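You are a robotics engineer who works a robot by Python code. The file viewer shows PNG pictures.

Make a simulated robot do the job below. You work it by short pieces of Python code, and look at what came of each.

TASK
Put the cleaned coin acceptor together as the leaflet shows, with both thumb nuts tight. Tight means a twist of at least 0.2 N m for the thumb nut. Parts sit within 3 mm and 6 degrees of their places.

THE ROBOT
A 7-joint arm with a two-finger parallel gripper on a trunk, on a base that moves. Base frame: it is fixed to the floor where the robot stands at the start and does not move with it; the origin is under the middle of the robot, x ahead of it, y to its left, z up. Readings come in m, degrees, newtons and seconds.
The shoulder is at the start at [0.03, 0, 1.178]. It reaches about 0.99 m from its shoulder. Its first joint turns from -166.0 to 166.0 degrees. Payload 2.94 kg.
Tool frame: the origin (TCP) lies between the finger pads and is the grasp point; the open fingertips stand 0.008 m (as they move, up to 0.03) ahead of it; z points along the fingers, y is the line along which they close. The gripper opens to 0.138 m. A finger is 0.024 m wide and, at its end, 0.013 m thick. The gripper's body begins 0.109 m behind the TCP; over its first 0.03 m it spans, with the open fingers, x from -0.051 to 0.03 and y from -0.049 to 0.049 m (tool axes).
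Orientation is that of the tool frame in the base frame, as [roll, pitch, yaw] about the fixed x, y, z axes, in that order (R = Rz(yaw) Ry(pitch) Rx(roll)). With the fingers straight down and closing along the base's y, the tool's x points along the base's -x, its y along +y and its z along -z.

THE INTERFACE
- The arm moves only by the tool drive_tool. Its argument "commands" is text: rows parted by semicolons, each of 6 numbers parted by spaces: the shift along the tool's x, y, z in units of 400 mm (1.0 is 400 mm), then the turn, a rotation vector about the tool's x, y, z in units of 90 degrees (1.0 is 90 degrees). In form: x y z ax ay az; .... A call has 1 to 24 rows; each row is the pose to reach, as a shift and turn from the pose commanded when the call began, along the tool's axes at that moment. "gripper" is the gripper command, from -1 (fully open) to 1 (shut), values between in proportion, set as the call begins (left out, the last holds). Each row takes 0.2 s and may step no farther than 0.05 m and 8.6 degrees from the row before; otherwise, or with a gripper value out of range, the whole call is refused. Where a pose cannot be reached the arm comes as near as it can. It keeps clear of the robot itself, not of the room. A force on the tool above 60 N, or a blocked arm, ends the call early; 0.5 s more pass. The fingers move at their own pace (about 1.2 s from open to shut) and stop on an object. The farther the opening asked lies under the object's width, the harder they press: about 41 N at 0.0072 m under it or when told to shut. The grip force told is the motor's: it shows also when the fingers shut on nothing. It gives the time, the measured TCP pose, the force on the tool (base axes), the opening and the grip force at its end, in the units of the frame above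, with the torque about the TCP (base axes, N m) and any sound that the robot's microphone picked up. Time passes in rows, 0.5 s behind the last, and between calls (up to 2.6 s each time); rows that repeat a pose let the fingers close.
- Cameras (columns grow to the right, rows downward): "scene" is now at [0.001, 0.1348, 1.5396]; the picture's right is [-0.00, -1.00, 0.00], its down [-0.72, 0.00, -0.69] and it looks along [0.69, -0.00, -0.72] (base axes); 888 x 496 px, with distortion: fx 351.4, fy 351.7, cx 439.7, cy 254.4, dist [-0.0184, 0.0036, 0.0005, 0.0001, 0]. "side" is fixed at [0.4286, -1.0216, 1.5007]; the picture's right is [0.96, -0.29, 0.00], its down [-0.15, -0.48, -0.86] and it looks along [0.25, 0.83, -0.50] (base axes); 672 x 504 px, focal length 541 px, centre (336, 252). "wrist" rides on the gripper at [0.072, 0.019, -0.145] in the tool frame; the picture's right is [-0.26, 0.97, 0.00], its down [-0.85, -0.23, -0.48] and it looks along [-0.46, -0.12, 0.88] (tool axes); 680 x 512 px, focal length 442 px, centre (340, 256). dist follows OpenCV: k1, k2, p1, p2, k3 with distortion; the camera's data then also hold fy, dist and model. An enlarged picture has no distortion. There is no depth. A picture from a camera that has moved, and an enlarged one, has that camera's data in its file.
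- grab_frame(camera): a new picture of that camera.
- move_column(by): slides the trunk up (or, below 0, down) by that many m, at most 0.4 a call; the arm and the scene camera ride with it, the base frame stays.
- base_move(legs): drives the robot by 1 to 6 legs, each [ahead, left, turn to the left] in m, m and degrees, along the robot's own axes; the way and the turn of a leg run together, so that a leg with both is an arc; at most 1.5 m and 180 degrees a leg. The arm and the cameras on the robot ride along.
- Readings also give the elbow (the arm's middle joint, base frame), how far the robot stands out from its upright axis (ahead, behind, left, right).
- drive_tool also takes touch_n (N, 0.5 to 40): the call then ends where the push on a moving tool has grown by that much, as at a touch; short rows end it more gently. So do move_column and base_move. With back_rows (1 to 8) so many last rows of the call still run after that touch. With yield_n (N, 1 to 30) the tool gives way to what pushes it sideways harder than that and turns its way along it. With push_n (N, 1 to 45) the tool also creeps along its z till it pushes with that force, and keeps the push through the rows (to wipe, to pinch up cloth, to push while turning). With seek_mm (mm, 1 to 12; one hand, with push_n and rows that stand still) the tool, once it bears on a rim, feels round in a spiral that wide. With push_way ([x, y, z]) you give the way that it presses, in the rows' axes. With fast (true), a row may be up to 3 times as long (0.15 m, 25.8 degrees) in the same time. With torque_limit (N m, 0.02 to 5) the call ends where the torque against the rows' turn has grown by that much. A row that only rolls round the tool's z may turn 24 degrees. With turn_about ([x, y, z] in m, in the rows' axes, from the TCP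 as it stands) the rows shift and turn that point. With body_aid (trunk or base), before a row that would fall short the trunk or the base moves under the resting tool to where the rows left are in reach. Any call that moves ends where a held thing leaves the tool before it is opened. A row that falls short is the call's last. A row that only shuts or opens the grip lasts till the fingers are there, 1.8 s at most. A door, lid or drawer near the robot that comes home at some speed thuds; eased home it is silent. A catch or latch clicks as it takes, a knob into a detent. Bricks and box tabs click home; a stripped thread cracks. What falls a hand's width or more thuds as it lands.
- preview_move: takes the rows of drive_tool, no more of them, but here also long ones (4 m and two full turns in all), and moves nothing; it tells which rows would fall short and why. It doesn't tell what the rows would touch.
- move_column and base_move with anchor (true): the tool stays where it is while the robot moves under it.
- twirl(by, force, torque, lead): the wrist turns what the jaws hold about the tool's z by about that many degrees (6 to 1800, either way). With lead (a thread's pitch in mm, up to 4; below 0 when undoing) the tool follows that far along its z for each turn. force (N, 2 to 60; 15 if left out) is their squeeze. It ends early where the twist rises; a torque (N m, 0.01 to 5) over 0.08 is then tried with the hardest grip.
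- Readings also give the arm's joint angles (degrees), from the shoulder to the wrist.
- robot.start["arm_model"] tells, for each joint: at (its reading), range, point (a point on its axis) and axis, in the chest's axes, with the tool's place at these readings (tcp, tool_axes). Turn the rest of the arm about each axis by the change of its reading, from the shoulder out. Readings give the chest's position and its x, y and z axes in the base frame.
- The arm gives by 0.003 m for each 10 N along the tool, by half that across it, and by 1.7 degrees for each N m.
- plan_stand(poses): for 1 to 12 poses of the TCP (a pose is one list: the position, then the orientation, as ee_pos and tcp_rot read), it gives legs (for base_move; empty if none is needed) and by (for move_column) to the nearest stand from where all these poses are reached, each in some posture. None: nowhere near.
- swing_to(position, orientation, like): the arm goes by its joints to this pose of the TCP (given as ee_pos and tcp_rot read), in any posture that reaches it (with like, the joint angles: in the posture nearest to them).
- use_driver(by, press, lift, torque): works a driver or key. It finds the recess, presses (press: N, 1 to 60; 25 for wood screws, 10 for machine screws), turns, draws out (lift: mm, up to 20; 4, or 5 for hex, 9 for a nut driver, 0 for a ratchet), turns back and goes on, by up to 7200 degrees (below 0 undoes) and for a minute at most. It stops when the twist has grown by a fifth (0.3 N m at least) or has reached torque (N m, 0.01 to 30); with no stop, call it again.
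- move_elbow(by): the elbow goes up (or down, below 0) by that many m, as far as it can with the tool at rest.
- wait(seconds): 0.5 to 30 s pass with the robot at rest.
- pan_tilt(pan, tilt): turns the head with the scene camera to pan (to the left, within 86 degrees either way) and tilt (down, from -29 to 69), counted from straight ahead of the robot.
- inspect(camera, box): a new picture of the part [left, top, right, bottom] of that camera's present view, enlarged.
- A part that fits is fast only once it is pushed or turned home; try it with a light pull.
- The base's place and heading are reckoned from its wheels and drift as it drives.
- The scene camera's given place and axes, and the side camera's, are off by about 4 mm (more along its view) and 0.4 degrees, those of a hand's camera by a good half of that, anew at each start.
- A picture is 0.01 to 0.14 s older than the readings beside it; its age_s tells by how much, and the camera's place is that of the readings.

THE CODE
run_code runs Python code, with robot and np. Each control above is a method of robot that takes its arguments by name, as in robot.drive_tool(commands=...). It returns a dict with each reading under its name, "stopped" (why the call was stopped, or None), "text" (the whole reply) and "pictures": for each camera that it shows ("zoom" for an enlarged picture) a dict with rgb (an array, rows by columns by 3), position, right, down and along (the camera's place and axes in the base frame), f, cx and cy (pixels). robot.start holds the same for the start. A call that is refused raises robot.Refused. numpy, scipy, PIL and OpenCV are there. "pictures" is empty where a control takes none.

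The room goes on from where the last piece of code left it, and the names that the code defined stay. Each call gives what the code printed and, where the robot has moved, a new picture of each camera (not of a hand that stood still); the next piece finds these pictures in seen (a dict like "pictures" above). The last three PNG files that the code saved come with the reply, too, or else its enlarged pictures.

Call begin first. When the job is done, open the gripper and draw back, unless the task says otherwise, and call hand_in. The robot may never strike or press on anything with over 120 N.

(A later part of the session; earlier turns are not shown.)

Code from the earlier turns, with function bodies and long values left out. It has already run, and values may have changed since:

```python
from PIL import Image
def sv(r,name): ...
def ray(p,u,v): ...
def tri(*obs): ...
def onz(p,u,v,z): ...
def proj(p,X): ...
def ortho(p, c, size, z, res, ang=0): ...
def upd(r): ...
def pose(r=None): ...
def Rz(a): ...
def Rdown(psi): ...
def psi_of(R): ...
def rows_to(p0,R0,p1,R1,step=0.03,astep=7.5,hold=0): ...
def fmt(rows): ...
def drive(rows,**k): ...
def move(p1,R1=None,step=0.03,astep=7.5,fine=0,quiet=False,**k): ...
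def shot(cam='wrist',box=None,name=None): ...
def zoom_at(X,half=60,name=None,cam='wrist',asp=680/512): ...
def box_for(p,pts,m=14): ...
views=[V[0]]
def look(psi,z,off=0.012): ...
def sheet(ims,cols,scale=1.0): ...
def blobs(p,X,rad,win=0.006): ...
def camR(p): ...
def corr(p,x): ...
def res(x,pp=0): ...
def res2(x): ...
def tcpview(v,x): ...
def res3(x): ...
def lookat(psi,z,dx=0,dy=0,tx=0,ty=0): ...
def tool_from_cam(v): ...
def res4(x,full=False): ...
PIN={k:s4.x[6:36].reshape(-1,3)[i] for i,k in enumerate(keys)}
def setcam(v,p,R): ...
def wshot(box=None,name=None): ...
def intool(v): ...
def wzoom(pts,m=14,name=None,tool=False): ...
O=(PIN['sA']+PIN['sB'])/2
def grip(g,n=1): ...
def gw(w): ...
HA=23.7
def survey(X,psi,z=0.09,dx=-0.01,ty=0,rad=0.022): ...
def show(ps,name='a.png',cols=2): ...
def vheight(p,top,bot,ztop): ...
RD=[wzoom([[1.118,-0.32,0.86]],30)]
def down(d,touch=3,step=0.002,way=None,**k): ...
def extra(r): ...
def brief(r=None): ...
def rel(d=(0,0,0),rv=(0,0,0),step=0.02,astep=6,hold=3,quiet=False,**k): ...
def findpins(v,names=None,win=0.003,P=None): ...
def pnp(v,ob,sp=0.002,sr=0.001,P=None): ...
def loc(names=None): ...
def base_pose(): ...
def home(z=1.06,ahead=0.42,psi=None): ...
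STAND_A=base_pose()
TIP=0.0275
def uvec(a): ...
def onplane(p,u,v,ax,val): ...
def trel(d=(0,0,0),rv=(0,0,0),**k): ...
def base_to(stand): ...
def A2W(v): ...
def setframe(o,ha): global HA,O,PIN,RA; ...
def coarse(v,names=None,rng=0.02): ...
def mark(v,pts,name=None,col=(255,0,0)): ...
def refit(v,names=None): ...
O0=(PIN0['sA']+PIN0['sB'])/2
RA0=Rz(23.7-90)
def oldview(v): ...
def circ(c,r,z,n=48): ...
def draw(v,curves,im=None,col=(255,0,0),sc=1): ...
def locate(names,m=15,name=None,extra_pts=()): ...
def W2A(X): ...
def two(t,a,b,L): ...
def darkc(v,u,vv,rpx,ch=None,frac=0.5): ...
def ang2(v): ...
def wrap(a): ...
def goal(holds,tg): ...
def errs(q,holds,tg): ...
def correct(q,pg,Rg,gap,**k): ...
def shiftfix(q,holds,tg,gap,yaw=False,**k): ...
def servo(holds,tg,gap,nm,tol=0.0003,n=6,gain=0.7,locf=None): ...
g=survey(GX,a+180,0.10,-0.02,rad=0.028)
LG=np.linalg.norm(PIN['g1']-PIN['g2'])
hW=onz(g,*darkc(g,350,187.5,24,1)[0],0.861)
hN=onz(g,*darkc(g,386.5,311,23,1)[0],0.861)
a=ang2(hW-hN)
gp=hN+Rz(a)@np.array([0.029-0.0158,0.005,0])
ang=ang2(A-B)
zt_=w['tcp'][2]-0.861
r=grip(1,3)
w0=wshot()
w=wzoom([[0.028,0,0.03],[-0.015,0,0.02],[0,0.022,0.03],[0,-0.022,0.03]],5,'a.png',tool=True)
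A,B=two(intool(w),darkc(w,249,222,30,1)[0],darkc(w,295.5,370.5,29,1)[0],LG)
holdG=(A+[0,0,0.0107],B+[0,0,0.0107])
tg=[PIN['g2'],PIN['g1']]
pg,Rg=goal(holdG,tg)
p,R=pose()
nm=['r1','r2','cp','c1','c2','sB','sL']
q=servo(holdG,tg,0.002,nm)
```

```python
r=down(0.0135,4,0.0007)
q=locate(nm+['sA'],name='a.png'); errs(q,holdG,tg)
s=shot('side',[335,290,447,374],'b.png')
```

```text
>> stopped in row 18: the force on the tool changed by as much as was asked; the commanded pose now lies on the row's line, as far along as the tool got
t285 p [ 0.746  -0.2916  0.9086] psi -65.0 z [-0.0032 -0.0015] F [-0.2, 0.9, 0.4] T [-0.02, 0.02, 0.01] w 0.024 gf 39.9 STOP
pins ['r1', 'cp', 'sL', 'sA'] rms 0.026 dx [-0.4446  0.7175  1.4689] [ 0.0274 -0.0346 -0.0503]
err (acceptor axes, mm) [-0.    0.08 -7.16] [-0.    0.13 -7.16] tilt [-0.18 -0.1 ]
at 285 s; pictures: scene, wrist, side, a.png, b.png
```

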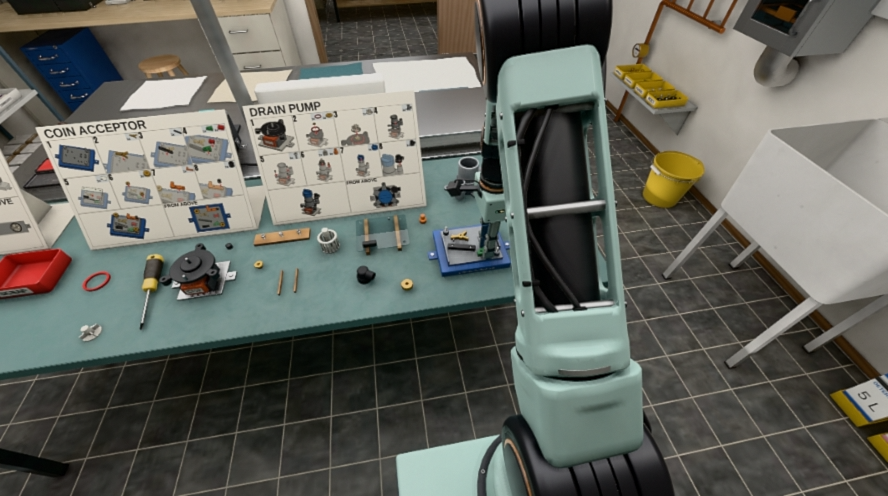

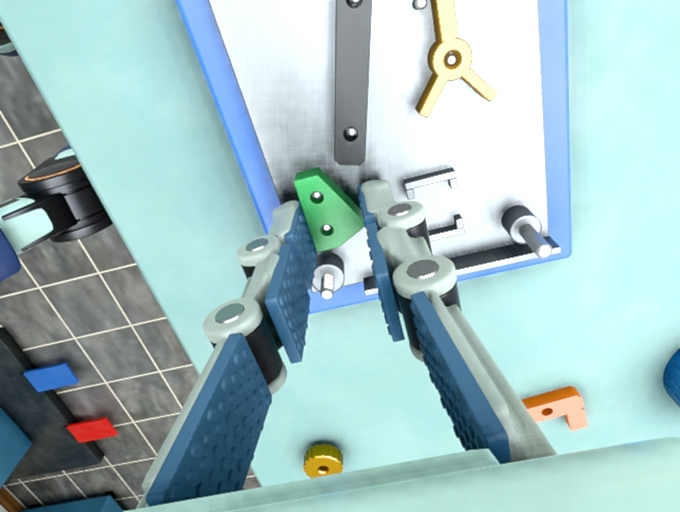

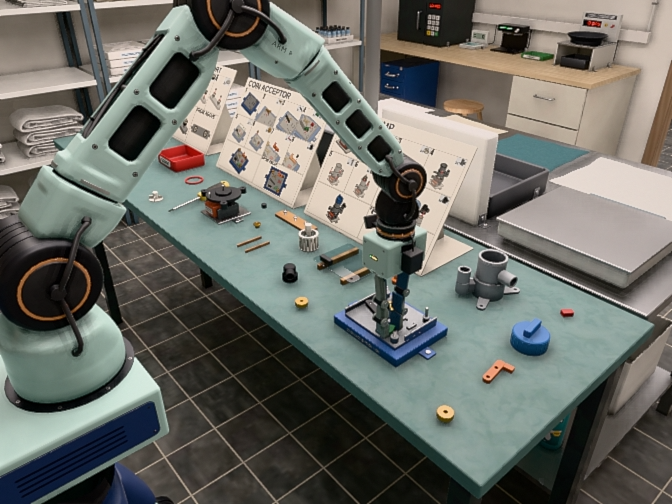

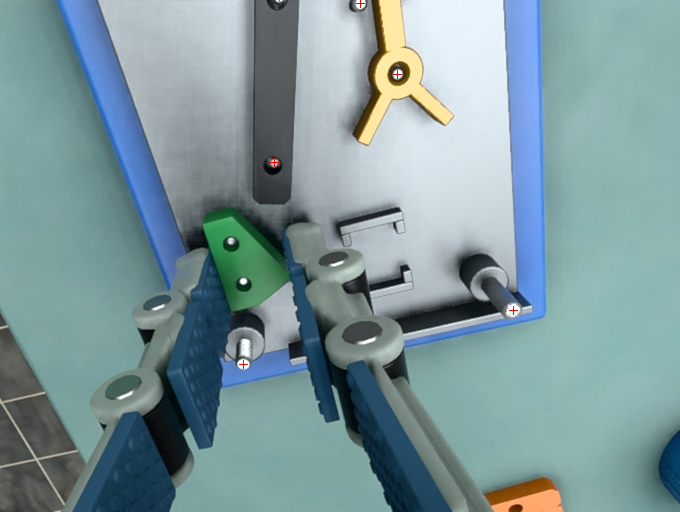

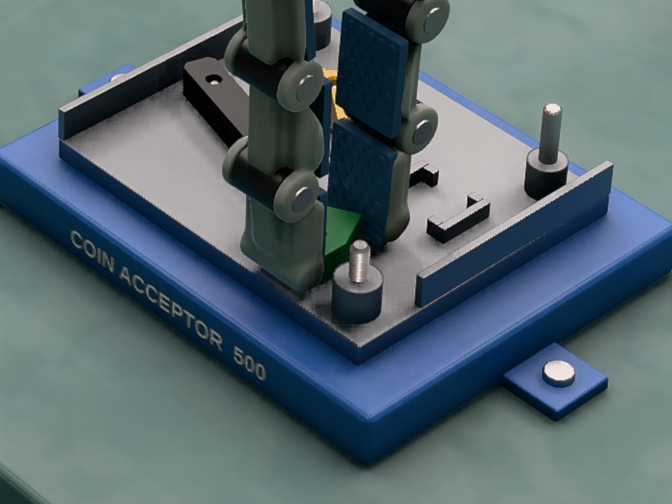

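```python
wk=wshot()
r=grip(gw(0.0275),4); brief(r)
rel([0,0,0.03],step=0.004)
grip(gw(0.06),2)
rel([0,0,0.04])
q=locate(list(PIN),name='a.png')
b,h=base_pose()
def inrobot(X): b,h=base_pose(); return Rz(-h)@(np.array(X)-[*b,0])
for z in (0.4,0.5,0.6): print('knee',inrobot(onz(wk,118,210,z)))
print('edge',inrobot(onz(wk,135,265,0.85)))
sc=shot('scene')
for z in (0.95,1.0,1.05): print('chest',inrobot(onz(sc,397,455,z)))
RED=onz(sc,509.5,169.5,0.858); print(RED,inrobot(RED))
cs=[onz(RD[0],*uv,0.8612) for uv in [(270,264),(395,217),(444,277),(320,320)]]
print(np.array(cs),[np.linalg.norm(cs[i]-cs[i-1]) for i in range(4)],ang2(cs[1]-cs[0]),ang2(cs[2]-cs[3]),vheight(RD[0],(395,217),(410,164),0.8612))
print('leg',inrobot(onz(sc,527,390,0.0)))
```

```text
t286 p [ 0.746  -0.2915  0.9086] psi -65.0 z [-0.0032 -0.0015] F [-0.02, 0.11, 0.05] T [0.02, 0.04, 0.04] w 0.0269 gf 0.2 
t288 p [ 0.747  -0.2922  0.94  ] psi -65.0 z [-0.0032 -0.0015] F [0.11, 0.2, 0.09] T [-0.03, 0.02, 0.01] w 0.0269 gf 0.0 
t290 p [ 0.7471 -0.2916  0.981 ] psi -65.0 z [-0.0032 -0.0015] F [0.2, -0.15, 0.31] T [-0.02, -0.02, 0.01] w 0.0601 gf 0.0 
pins ['sA', 'g1', 'g2', 'r1', 'c1', 'cp', 'sL'] rms 0.031 dx [-0.9214  0.1783 -0.7767] [ 0.0242 -0.0221 -0.0746]
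knee [ 0.1333 -0.1792  0.4   ]
knee [ 0.1964 -0.1528  0.5   ]
knee [ 0.2595 -0.1264  0.6   ]
edge [ 0.4105 -0.0914  0.85  ]
chest [0.1078 0.1638 0.95  ]
chest [0.098  0.1601 1.    ]
chest [0.0883 0.1563 1.05  ]
[ 1.1215 -0.3085  0.858 ] [ 0.8586 -0.2523  0.858 ]
[[ 1.1263 -0.326   0.8612]
 [ 1.1051 -0.3228  0.8612]
 [ 1.1076 -0.3096  0.8612]
 [ 1.1285 -0.3132  0.8612]] [np.float64(0.013005639441419288), np.float64(0.021481802208440617), np.float64(0.013489260007898178), np.float64(0.021216486083601473)] 171.4273156833298 170.14117606218196 0.009718360678291127
leg [ 0.4452 -0.3402  0.    ]
at 290 s; pictures: scene, wrist, side, a.png
```

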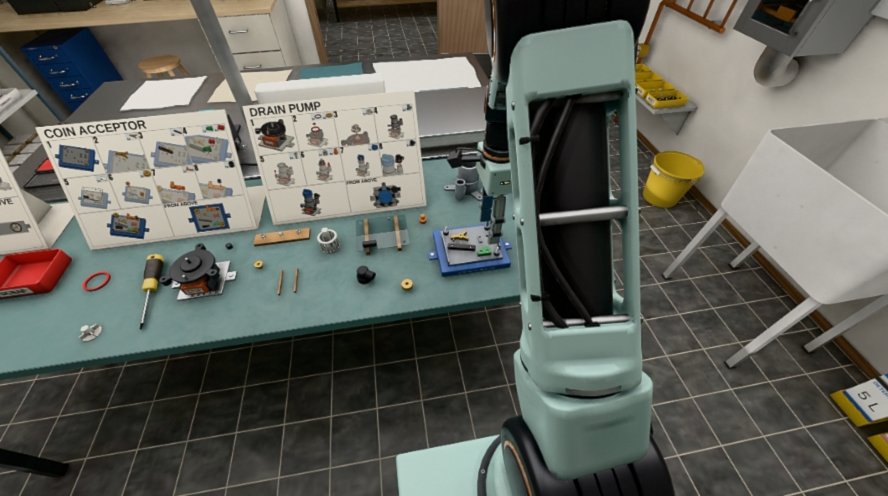

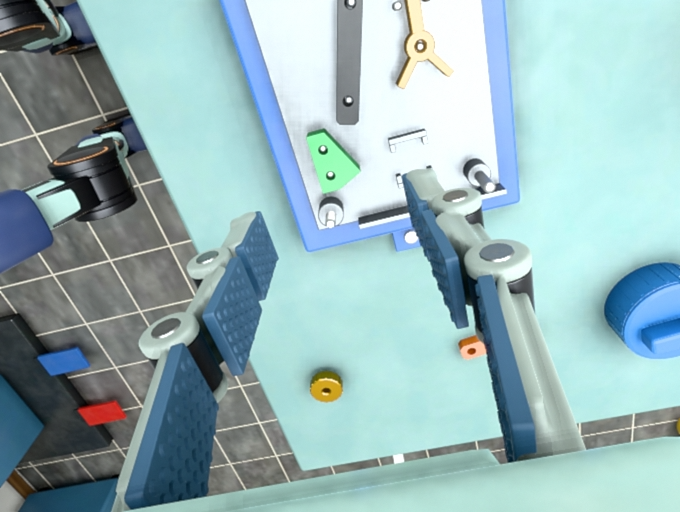

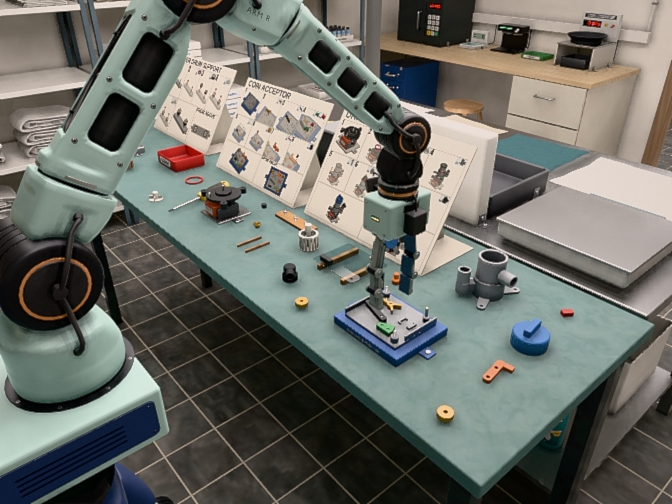

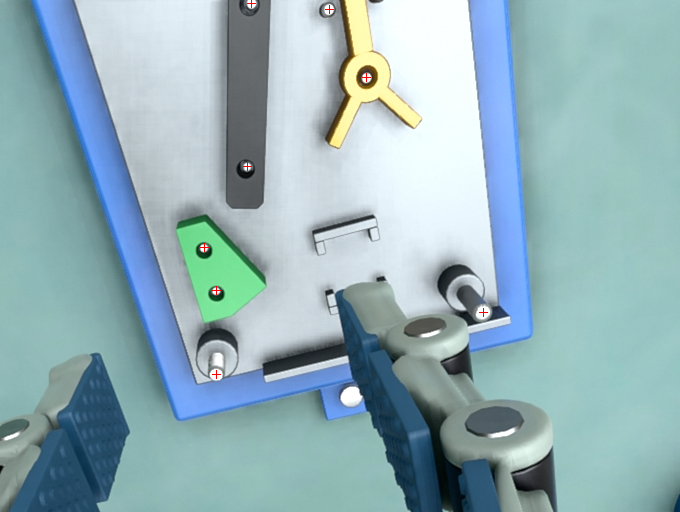

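```python
home(z=1.07,ahead=0.42)
r=upd(robot.base_move(legs=[[0.19,-0.05,0]])); extra(r); print(r['robot x, y, heading'],r['stands out'],r['stopped'])
p0,R0=pose(); p1=np.array([RED[0],RED[1],0.883]); R1=Rdown(-9)
print(robot.preview_move(commands=fmt(rows_to(p0,R0,p1,R1,0.1,20)))['text'])
```

```text
t294 p [ 0.6162 -0.2635  1.0693] psi 24.8 z [-0.0001 -0.0039] F [-0.6, 0.0, -0.5] T [-0.02, 0.04, -0.02] w 0.0601 gf 0.0 
[0.4272, -0.4086, 24.8] [0.473, 0.283, 0.283, 0.283] None
every row is in reach
at 296 s; pictures: scene, wrist, side
```

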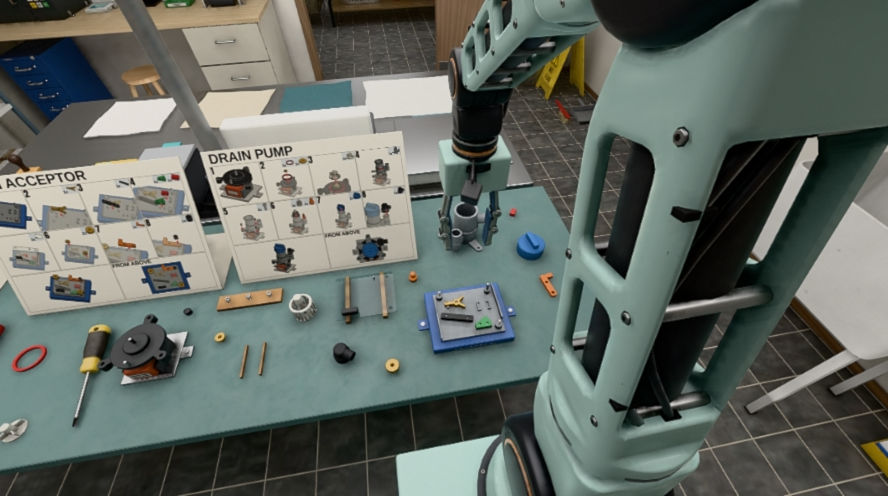

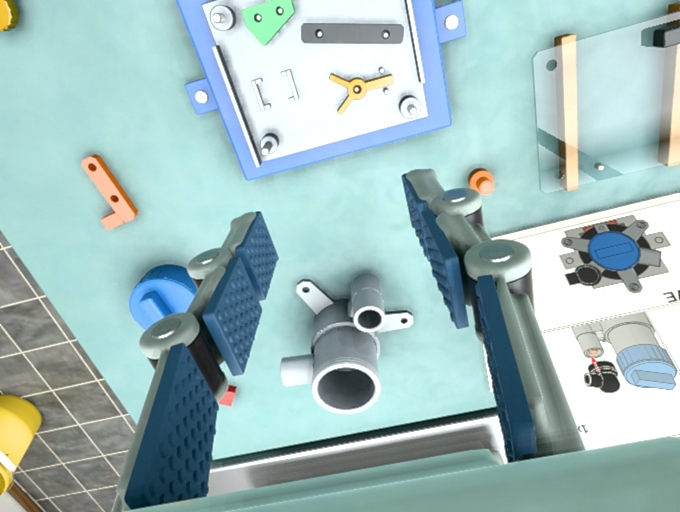

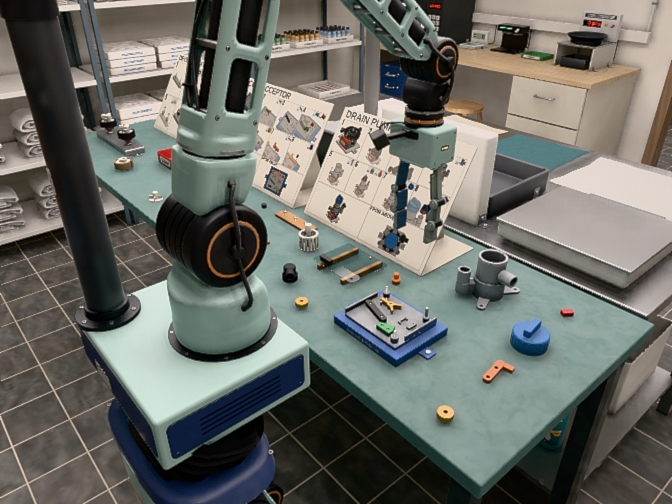

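```python
move([RED[0]-0.02,RED[1],1.03],-9)
move([RED[0]-0.01,RED[1],0.96],-9); grip(gw(0.028),2); rel()
w=wzoom([[RED[0],RED[1],0.86]],40,'a.png')
```

```text
t299 p [ 1.1011 -0.308   1.0279] psi -8.9 z [-0.0015  0.002 ] F [0.1, 0.1, 0.0] T [-0.01, -0.02, 0.04] w 0.0601 gf 0.1 
t300 p [ 1.1133 -0.3076  0.9615] psi -8.9 z [0.0003 0.0017] F [-0.2, 0.3, 0.5] T [0.03, -0.02, -0.01] w 0.0601 gf 0.1 
t302 p [ 1.1133 -0.3076  0.9616] psi -8.9 z [0.0003 0.0017] F [-0.06, -0.14, 0.04] T [-0.04, -0.01, 0.02] w 0.0281 gf 0.1
at 302 s; pictures: scene, wrist, side, a.png
```

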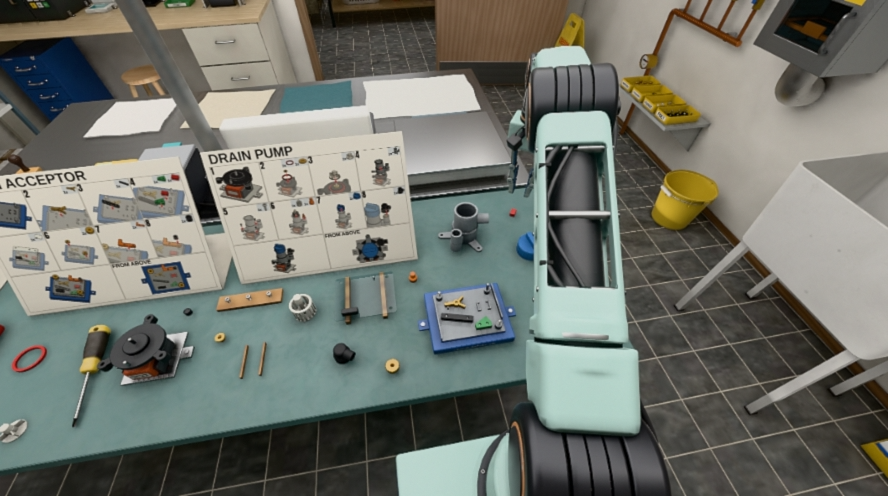

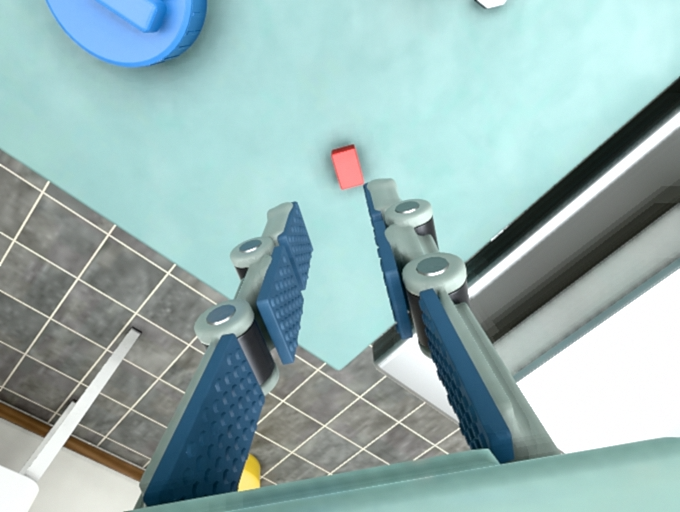

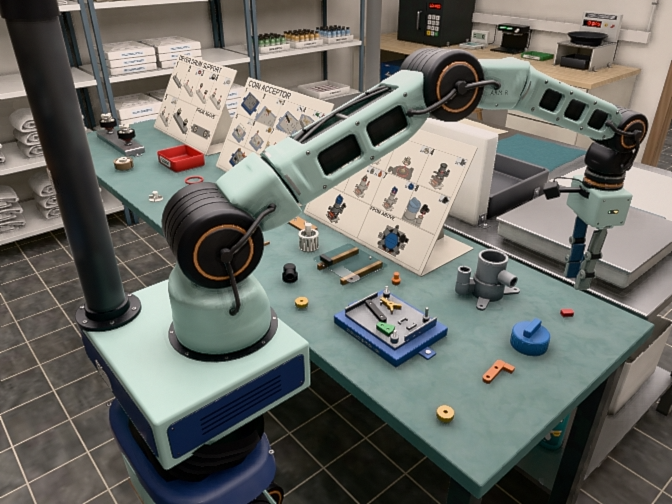

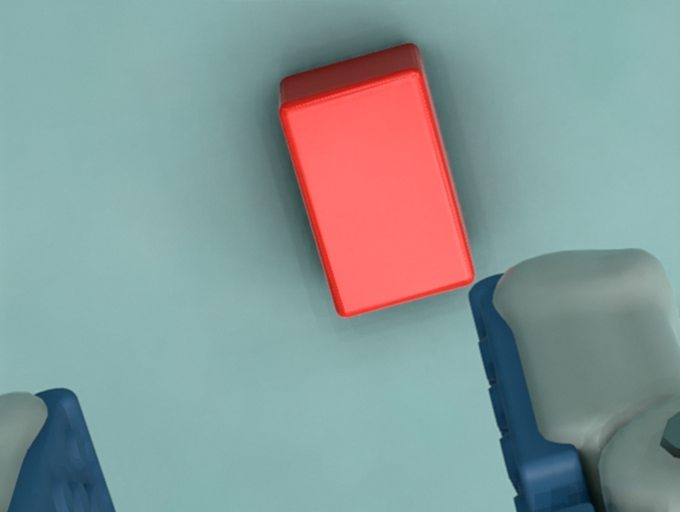

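```python
cs=np.array([onz(w,*uv,0.8607) for uv in [(278,107),(423,67),(476,284),(338,319)]])
print([np.linalg.norm(cs[i]-cs[i-1]) for i in range(4)],ang2(cs[3]-cs[0]),ang2(cs[2]-cs[1]),vheight(w,(350,87),(348,60),0.8607))
c=cs.mean(0); a=(ang2(cs[3]-cs[0])+ang2(cs[2]-cs[1]))/2
move([c[0],c[1],0.896],a,step=0.015); rel()
w=wzoom([[0.018,0,0.035],[-0.015,0,0.03],[0,0.018,0.03],[0,-0.018,0.03]],5,'a.png',tool=True)
vv=oldview(views[11]); cpk=O0+RA0@np.array([0.0358,0.008,0])
im1=ortho(vv,cpk,(0.04,0.03),0.884,0.00005,23.7); vv=oldview(views[10]); im2=ortho(vv,cpk,(0.04,0.03),0.884,0.00005,23.7)
Image.fromarray(np.hstack([im1,im2])).save('b.png')
```

```text
[np.float64(0.02161612819106615), np.float64(0.0140027665091988), np.float64(0.021772274273987126), np.float64(0.013788830309739299)] -8.963773867312447 -9.526504952329907 0.009691402450895614
t303 p [ 1.1169 -0.3041  0.8946] psi -9.4 z [-0.0014  0.002 ] F [-0.4, -0.7, -0.3] T [0.01, -0.03, 0.01] w 0.0281 gf 0.0 
t304 p [ 1.1172 -0.3051  0.894 ] psi -9.4 z [-0.0014  0.002 ] F [-0.07, 0.19, -0.2] T [0.01, 0.05, 0.03] w 0.0281 gf 0.0
at 304 s; pictures: scene, wrist, side, a.png, b.png
```

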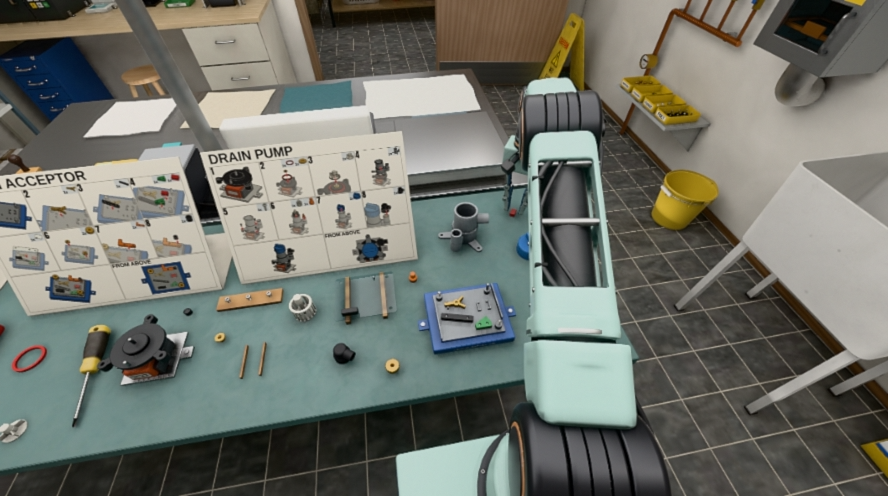

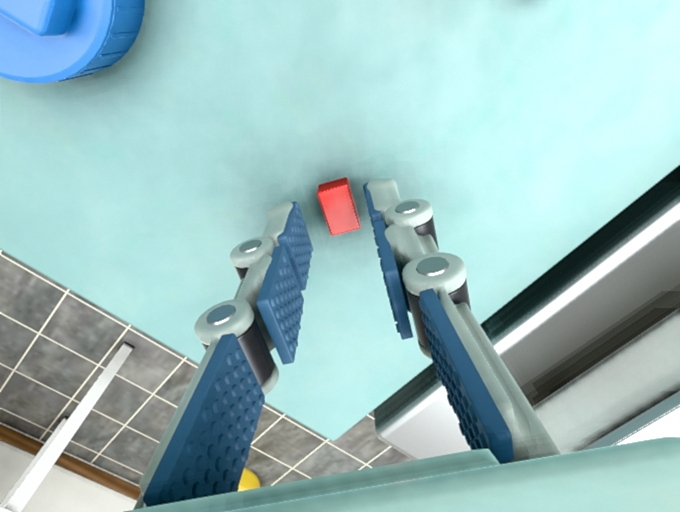

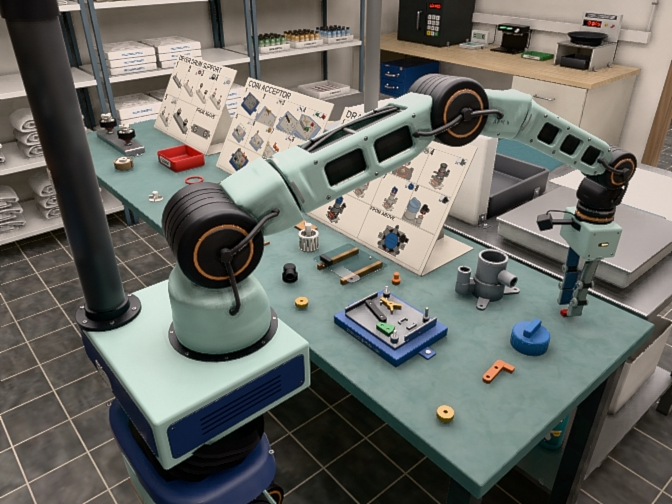

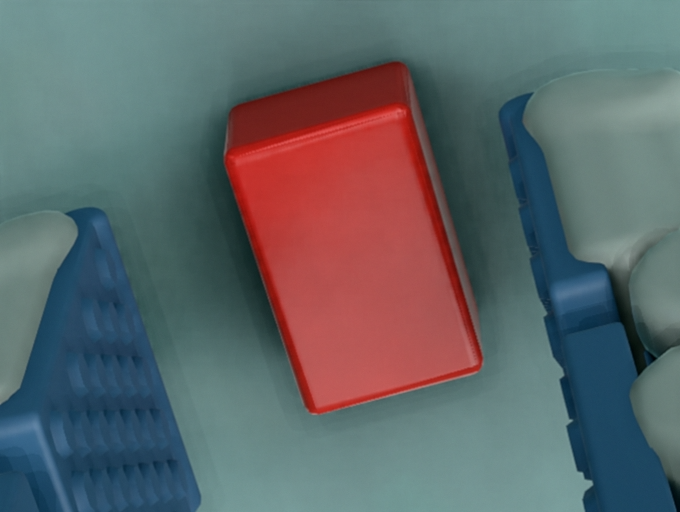

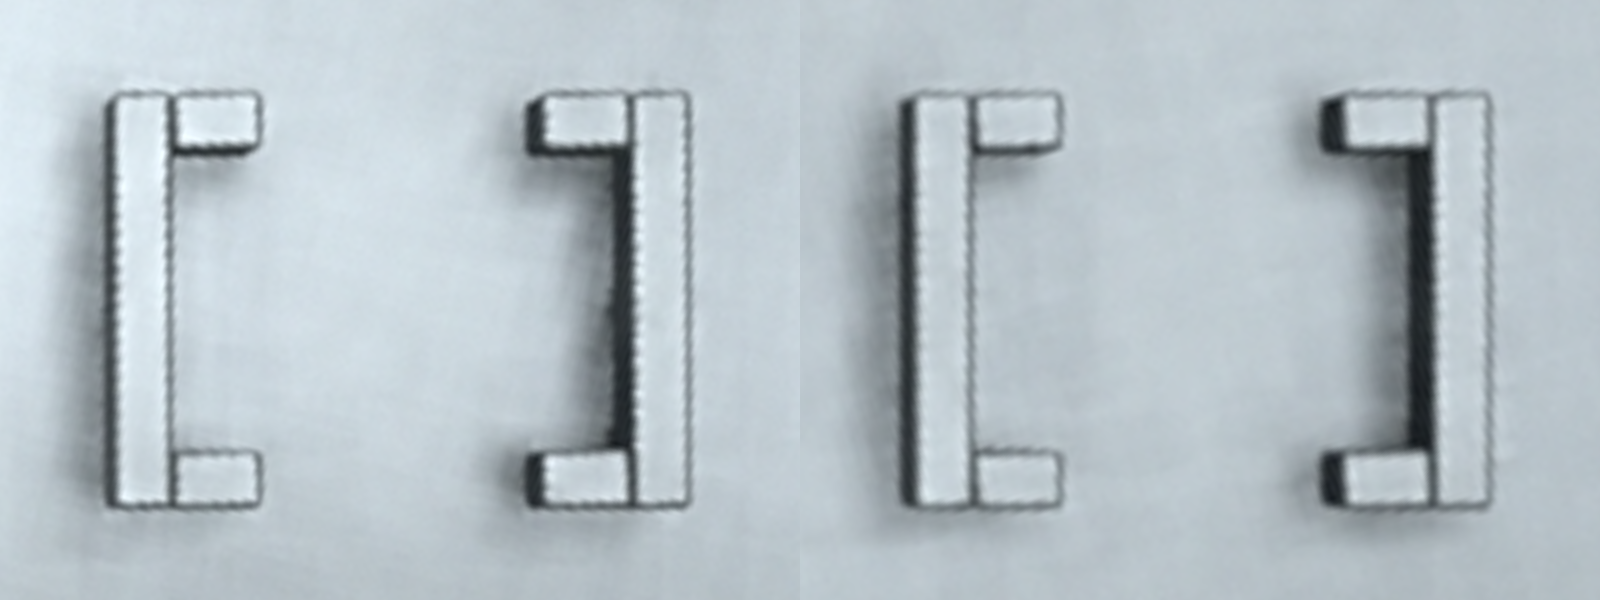

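```python
t=intool(w); zt_=w['tcp'][2]-0.8607
cs=np.array([onplane(t,*uv,2,zt_) for uv in [(224,153),(411,100),(485,371),(309,416)]]); print(cs.mean(0),[np.linalg.norm(cs[i]-cs[i-1]) for i in range(4)])
m=cs.mean(0); ang=(ang2(cs[0]-cs[3])+ang2(cs[1]-cs[2]))/2; print(ang)
trel([m[0],m[1],0.004])
trel([0,0,zt_+0.0102-0.0046-TIP-0.004],step=0.002,touch_n=4)
r=grip(gw(0.010),3); brief(r)
r=grip(1,3); brief(r)
w0=wzoom([[0.018,0,0.03],[-0.015,0,0.02],[0,0.018,0.03],[0,-0.018,0.03]],5,'b.png',tool=True); print(w0['tcp'])
rel([0,0,0.02],step=0.004)
w=wzoom([[0.018,0,0.03],[-0.015,0,0.02],[0,0.018,0.03],[0,-0.018,0.03]],5,'a.png',tool=True)
```

```text
[0.0004 0.0014 0.0341] [np.float64(0.021626880246613144), np.float64(0.013851967939511016), np.float64(0.021809054509124848), np.float64(0.013622113944380789)]
-0.22004905169053252
t305 p [ 1.1168 -0.3029  0.8907] psi -9.4 z [-0.0014  0.002 ] F [0.02, -0.18, -0.08] T [0.0, -0.01, 0.06] w 0.0281 gf 0.0 
t307 p [ 1.1163 -0.3024  0.8833] psi -9.4 z [-0.0014  0.002 ] F [-0.02, 0.12, 0.02] T [-0.02, 0.02, -0.02] w 0.0281 gf 0.3 
t308 p [ 1.1163 -0.3028  0.8834] psi -9.4 z [ 0.0012 -0.0037] F [-0.13, 0.06, -0.09] T [0.03, -0.03, -0.01] w 0.0141 gf 17.5 
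t309 p [ 1.1163 -0.3028  0.8834] psi -9.4 z [ 0.0012 -0.0037] F [-0.31, 0.0, 0.22] T [0.04, 0.01, 0.02] w 0.0141 gf 40.8 
[ 1.1161 -0.3023  0.8839]
t311 p [ 1.1165 -0.3023  0.9034] psi -9.4 z [ 0.0029 -0.004 ] F [-0.42, 0.05, -0.33] T [-0.01, 0.0, 0.0] w 0.0141 gf 41.6
at 311 s; pictures: scene, wrist, side, b.png, a.png
```

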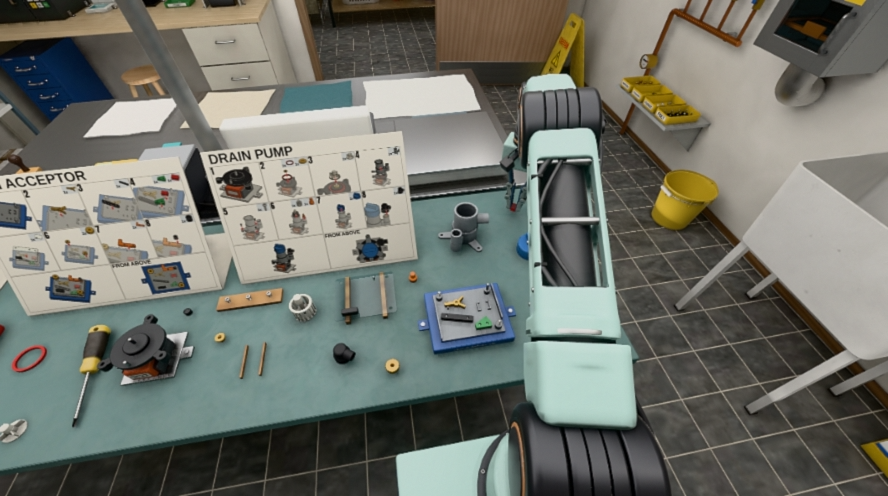

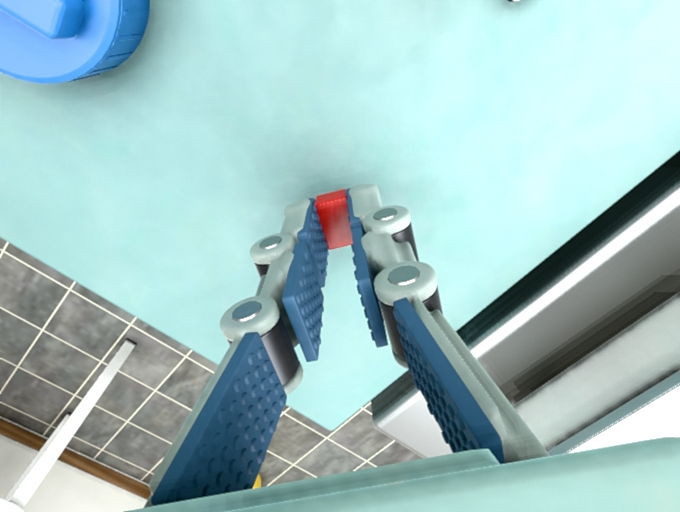

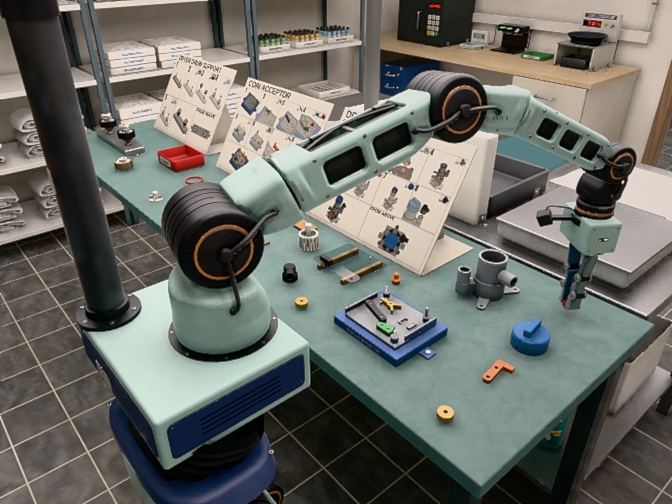

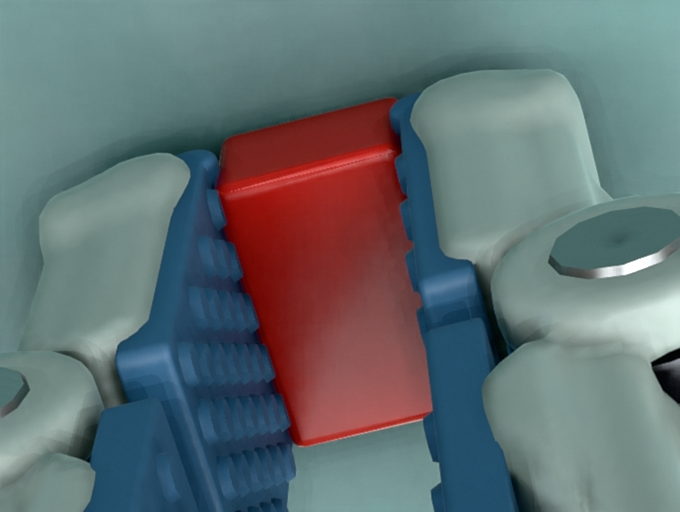

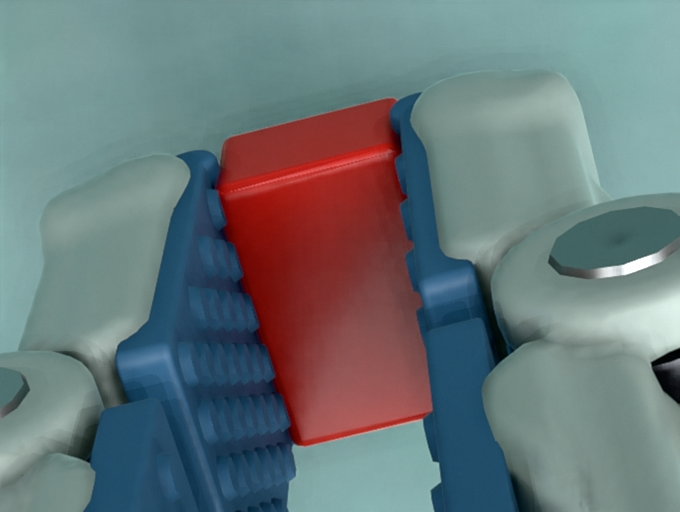

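```python
t=intool(w); zb=0.0330
f1=onplane(t,308,117.5,2,zb-0.0004); f2=onplane(t,310,169,2,zb-0.0100); r1=onplane(t,362,431,2,zb-0.0100); print(f1,f2,r1)
print(onplane(t,219,191,2,zb-0.01),onplane(t,298,446,2,zb-0.01))
move([1.11,-0.305,1.0],-9); move([1.0,-0.33,1.05],-9); home()
base_to(STAND_A)
p=A2W([0.06,0.0,0.975]); move(p,HA-90); rel()
v=wzoom(list(PIN.values()),30); coarse(v); refit(v); mark(v,PIN.values(),'a.png'); print(O,HA)
```

```text
[0.0101 0.0003 0.0326] [0.0098 0.0005 0.023 ] [-0.0115 -0.0014  0.023 ]
[ 0.0099 -0.0062  0.023 ] [-0.0114 -0.0064  0.023 ]
t312 p [ 1.1103 -0.3053  1.0004] psi -8.8 z [-0.0007  0.0072] F [0.0, 0.2, 0.1] T [-0.01, 0.03, 0.01] w 0.0141 gf 40.4 
t314 p [ 1.0001 -0.3305  1.0493] psi -9.4 z [-0.0026 -0.0049] F [0.7, 0.0, -0.1] T [-0.01, 0.02, 0.02] w 0.0141 gf 40.9 
t316 p [ 0.8057 -0.235   1.0607] psi 24.9 z [0.0016 0.0007] F [0.0, -0.4, -0.8] T [0.0, 0.02, -0.02] w 0.0141 gf 41.2 
[0.2391, -0.4376, 25.0] None
t322 p [ 0.7863 -0.3034  0.9761] psi -65.5 z [ 0.0062 -0.001 ] F [0.1, 0.3, 0.2] T [0.01, -0.02, -0.02] w 0.0141 gf 41.1 
t322 p [ 0.7866 -0.3034  0.9761] psi -65.5 z [-0.0016 -0.0007] F [-0.09, 0.02, -0.29] T [-0.01, 0.04, 0.01] w 0.0141 gf 40.4 
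coarse [150.      -0.001   -0.0005  -1.    ]
n ['sA', 'g1', 'g2', 'r1', 'sL'] rms 0.137 dx [-0.6352 -0.4295 -0.9063] da -0.24
[ 0.7633 -0.25    0.    ] 23.83808294368203
at 322 s; pictures: scene, wrist, side, a.png
```

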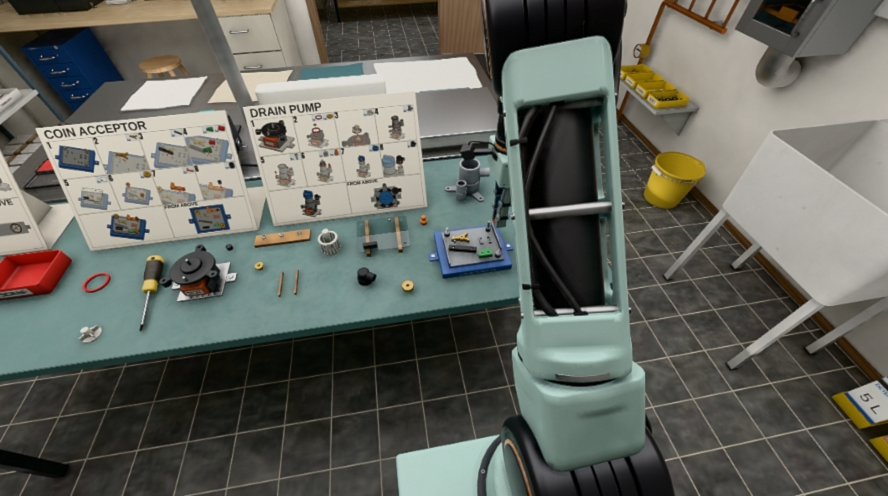

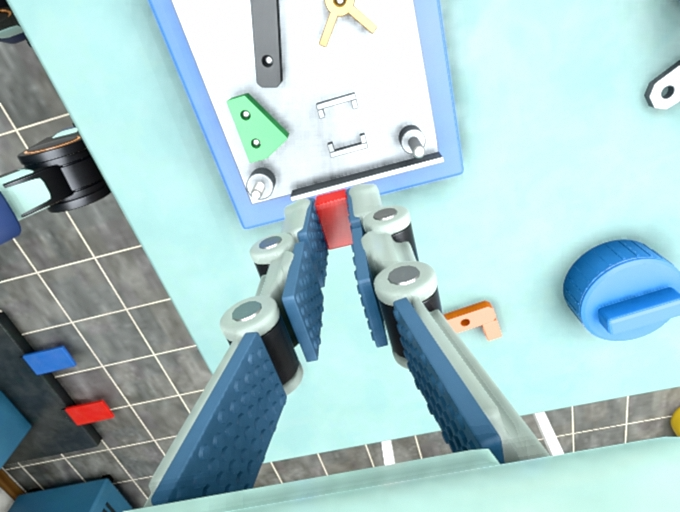

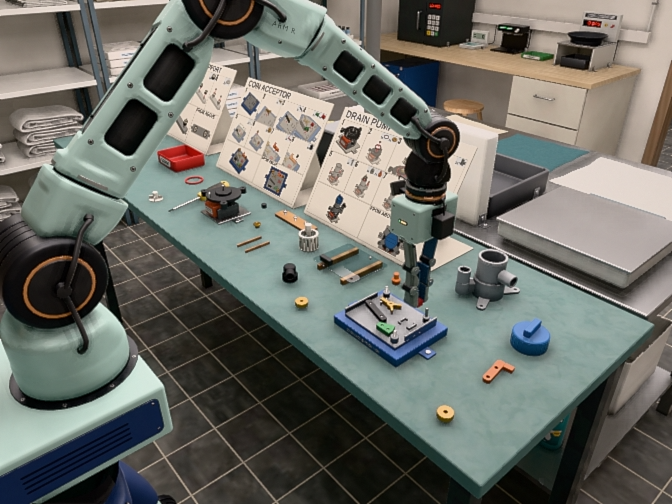

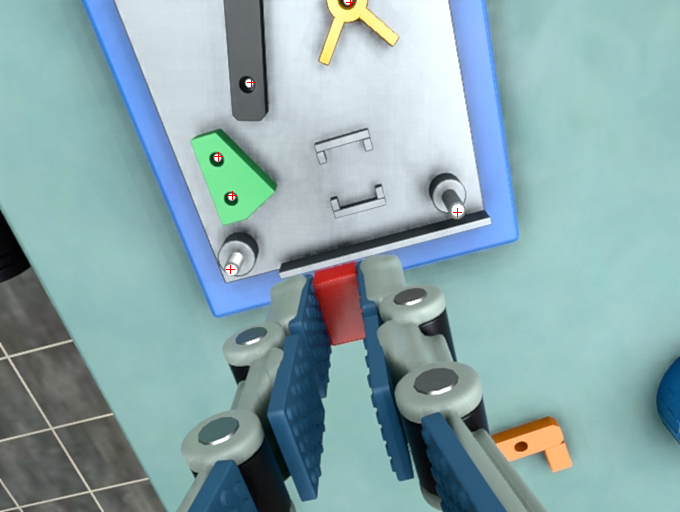

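```python
_pnp=pnp
def pnp(v,ob,sp=0.002,sr=np.array([0.001,0.001,0.004]),P=None): return _pnp(v,ob,sp,sr,P)
refit(v); refit(v); print(O,HA)
holdM=(np.array([0.0101,0.0006,0.0330]),np.array([-0.0116,0.0004,0.0330]))
tg=[A2W([0.03583-0.01085,0.008,0.884]),A2W([0.03583+0.01085,0.008,0.884])]
pg,Rg=goal(holdM,tg); print(pg,psi_of(Rg))
move(pg+[0,0,0.05],Rg); move(pg+[0,0,0.022],Rg,step=0.01); rel()
nm=['r1','cp','g1','g2','sA','sL']
q=locate(nm); errs(q,holdM,tg)
shiftfix(q,holdM,tg,0.008,yaw=True)
q=servo(holdM,tg,0.0015,nm,tol=0.00025); mark(q,[PIN[k] for k in nm],'a.png')
s=shot('side',[355,280,467,364],'b.png')
```

```text
n ['sA', 'g1', 'g2', 'r1', 'sL'] rms 0.035 dx [-0.1311 -0.4397 -0.5224] da -0.82
n ['sA', 'g1', 'g2', 'r1', 'sL'] rms 0.035 dx [ 0.0072  0.0041 -0.5299] da -0.02
[ 0.7627 -0.2499  0.    ] 24.67857074614696
[ 0.7841 -0.2787  0.917 ] -64.79337250495287
t323 p [ 0.7859 -0.2788  0.9661] psi -64.8 z [-0.0023  0.0008] F [-0.6, 0.1, -0.5] T [0.01, 0.01, -0.02] w 0.0141 gf 39.9 
t324 p [ 0.783  -0.2776  0.9386] psi -65.0 z [0.0055 0.0006] F [0.3, 0.2, -0.4] T [0.0, -0.02, 0.02] w 0.0141 gf 40.7 
t325 p [ 0.783  -0.2777  0.9391] psi -65.0 z [0.0055 0.0006] F [0.19, -0.02, -0.23] T [-0.01, -0.01, -0.01] w 0.0141 gf 40.9 
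pins ['r1', 'cp', 'g1', 'g2', 'sA', 'sL'] rms 0.038 dx [-0.4342 -0.5004  0.6104] [-0.0051 -0.0118 -0.0059]
err (acceptor axes, mm) [-0.67 -1.36 22.55] [-0.67 -1.42 22.6 ] tilt [0.37 0.04]
t327 p [ 0.7852 -0.2787  0.9243] psi -64.3 z [ 0.0062 -0.0009] F [0.19, 0.36, -0.19] T [0.0, -0.04, 0.01] w 0.0141 gf 40.9 
pins ['r1', 'cp', 'g1', 'g2', 'sA', 'sL'] rms 0.043 dx [-1.7489 -0.3937  0.699 ] [ 0.015  -0.0289 -0.091 ]
err (acceptor axes, mm) [ 0.12 -0.7   7.91] [ 0.12 -0.57  7.96] tilt [0.42 0.05]
pins ['r1', 'cp', 'g1', 'g2', 'sA', 'sL'] rms 0.044 dx [-0.5175 -0.9068  0.3745] [ 0.0266 -0.0399 -0.1431]
err (acceptor axes, mm) [0.35 0.3  1.26] [0.36 0.43 1.31] tilt [0.37 0.03]
pins ['r1', 'cp', 'g1', 'g2', 'sA', 'sL'] rms 0.048 dx [-0.5356 -0.9184  0.3637] [ 0.0215 -0.0417 -0.1456]
err (acceptor axes, mm) [0.36 0.27 1.65] [0.36 0.4  1.7 ] tilt [0.37 0.02]
pins ['r1', 'cp', 'g1', 'g2', 'sA', 'sL'] rms 0.040 dx [-1.009  -0.544   0.8376] [ 0.02   -0.0329 -0.1294]
err (acceptor axes, mm) [-0.81 -0.51  1.54] [-0.81 -0.38  1.6 ] tilt [0.39 0.01]
pins ['r1', 'cp', 'g1', 'g2', 'sA', 'sL'] rms 0.049 dx [-1.3953 -0.1553  0.6892] [ 0.0195 -0.0356 -0.1514]
err (acceptor axes, mm) [ 0.63 -0.02  1.32] [0.63 0.1  1.39] tilt [ 0.37 -0.02]
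pins ['r1', 'cp', 'g1', 'g2', 'sA', 'sL'] rms 0.045 dx [-0.9322 -0.2241  0.4847] [ 0.0194 -0.0362 -0.1067]
err (acceptor axes, mm) [0.07 0.05 0.79] [0.07 0.18 0.82] tilt [0.38 0.09]
at 333 s; pictures: scene, wrist, side, a.png, b.png
```

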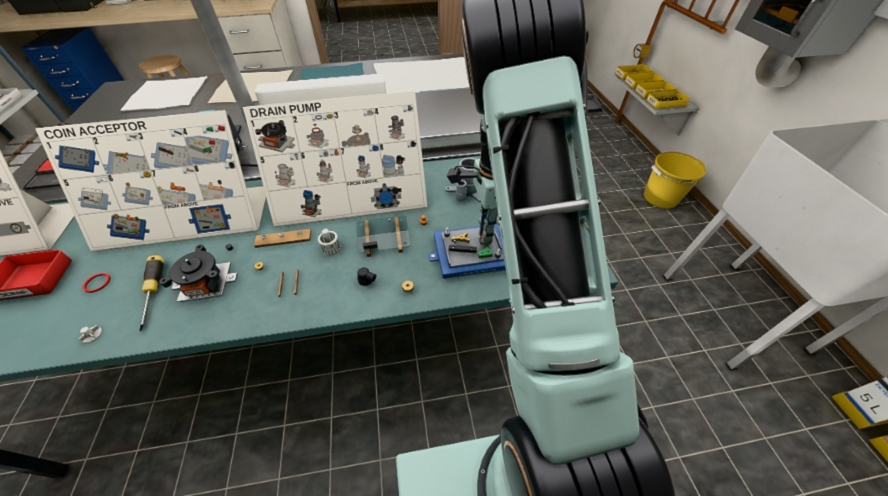

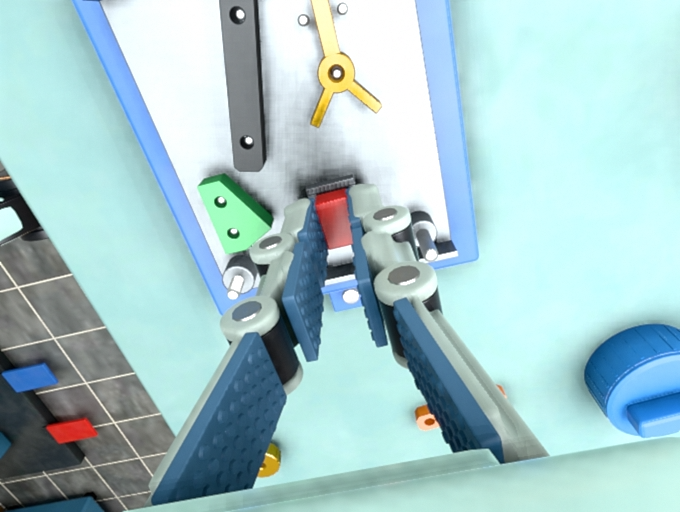

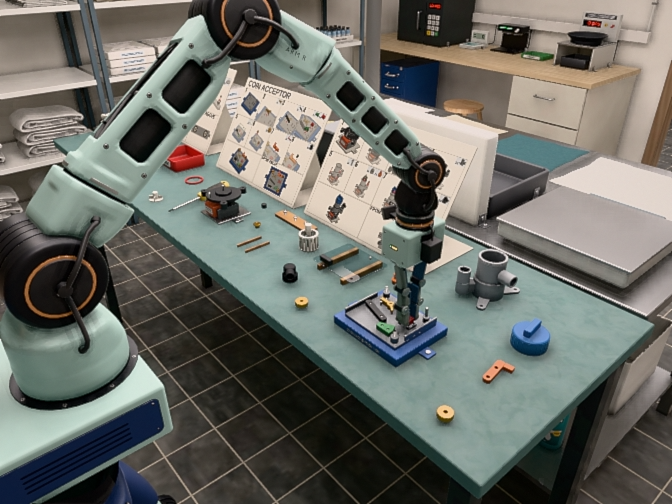

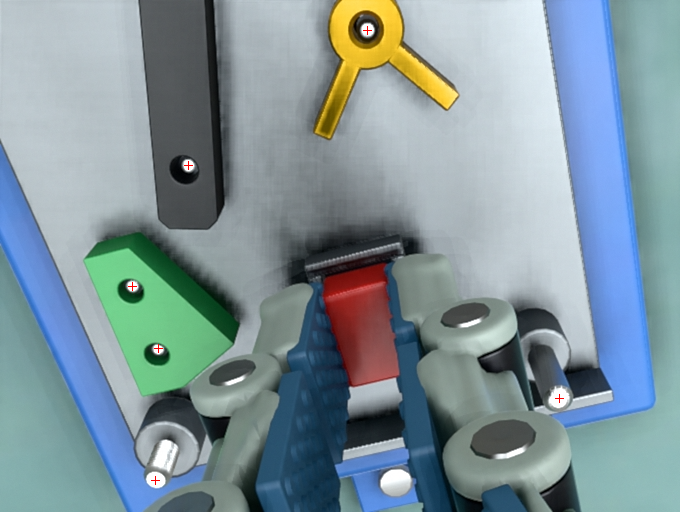

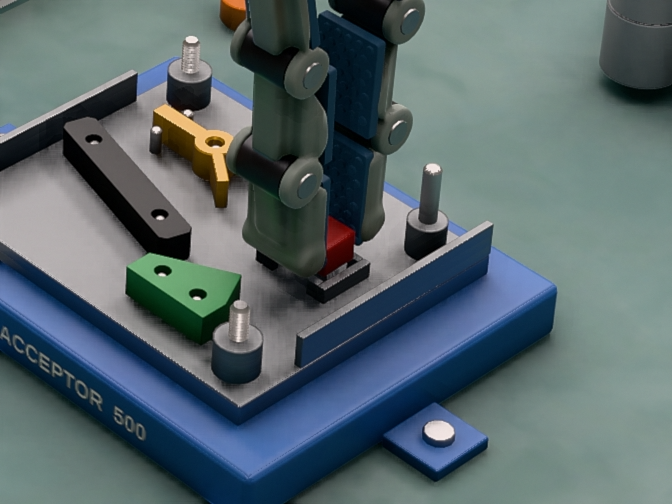

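```python
r=down(0.008,4,0.0007)
q=locate(nm,name='a.png'); errs(q,holdM,tg)
s=shot('side',[355,280,467,364],'b.png')
```

```text
>> stopped in row 12: the force on the tool changed by as much as was asked; the commanded pose now lies on the row's line, as far along as the tool got
t336 p [ 0.7855 -0.2778  0.9117] psi -64.3 z [ 0.0062 -0.0009] F [1.0, 0.1, -0.1] T [-0.04, 0.02, 0.01] w 0.0141 gf 40.8 STOP
pins ['r1', 'cp', 'g1', 'g2', 'sA', 'sL'] rms 0.042 dx [-1.7484 -0.5763  0.4744] [ 0.0188 -0.0335 -0.138 ]
err (acceptor axes, mm) [ 0.08 -0.07 -4.17] [ 0.08  0.06 -4.13] tilt [0.35 0.04]
at 336 s; pictures: scene, wrist, side, a.png, b.png
```

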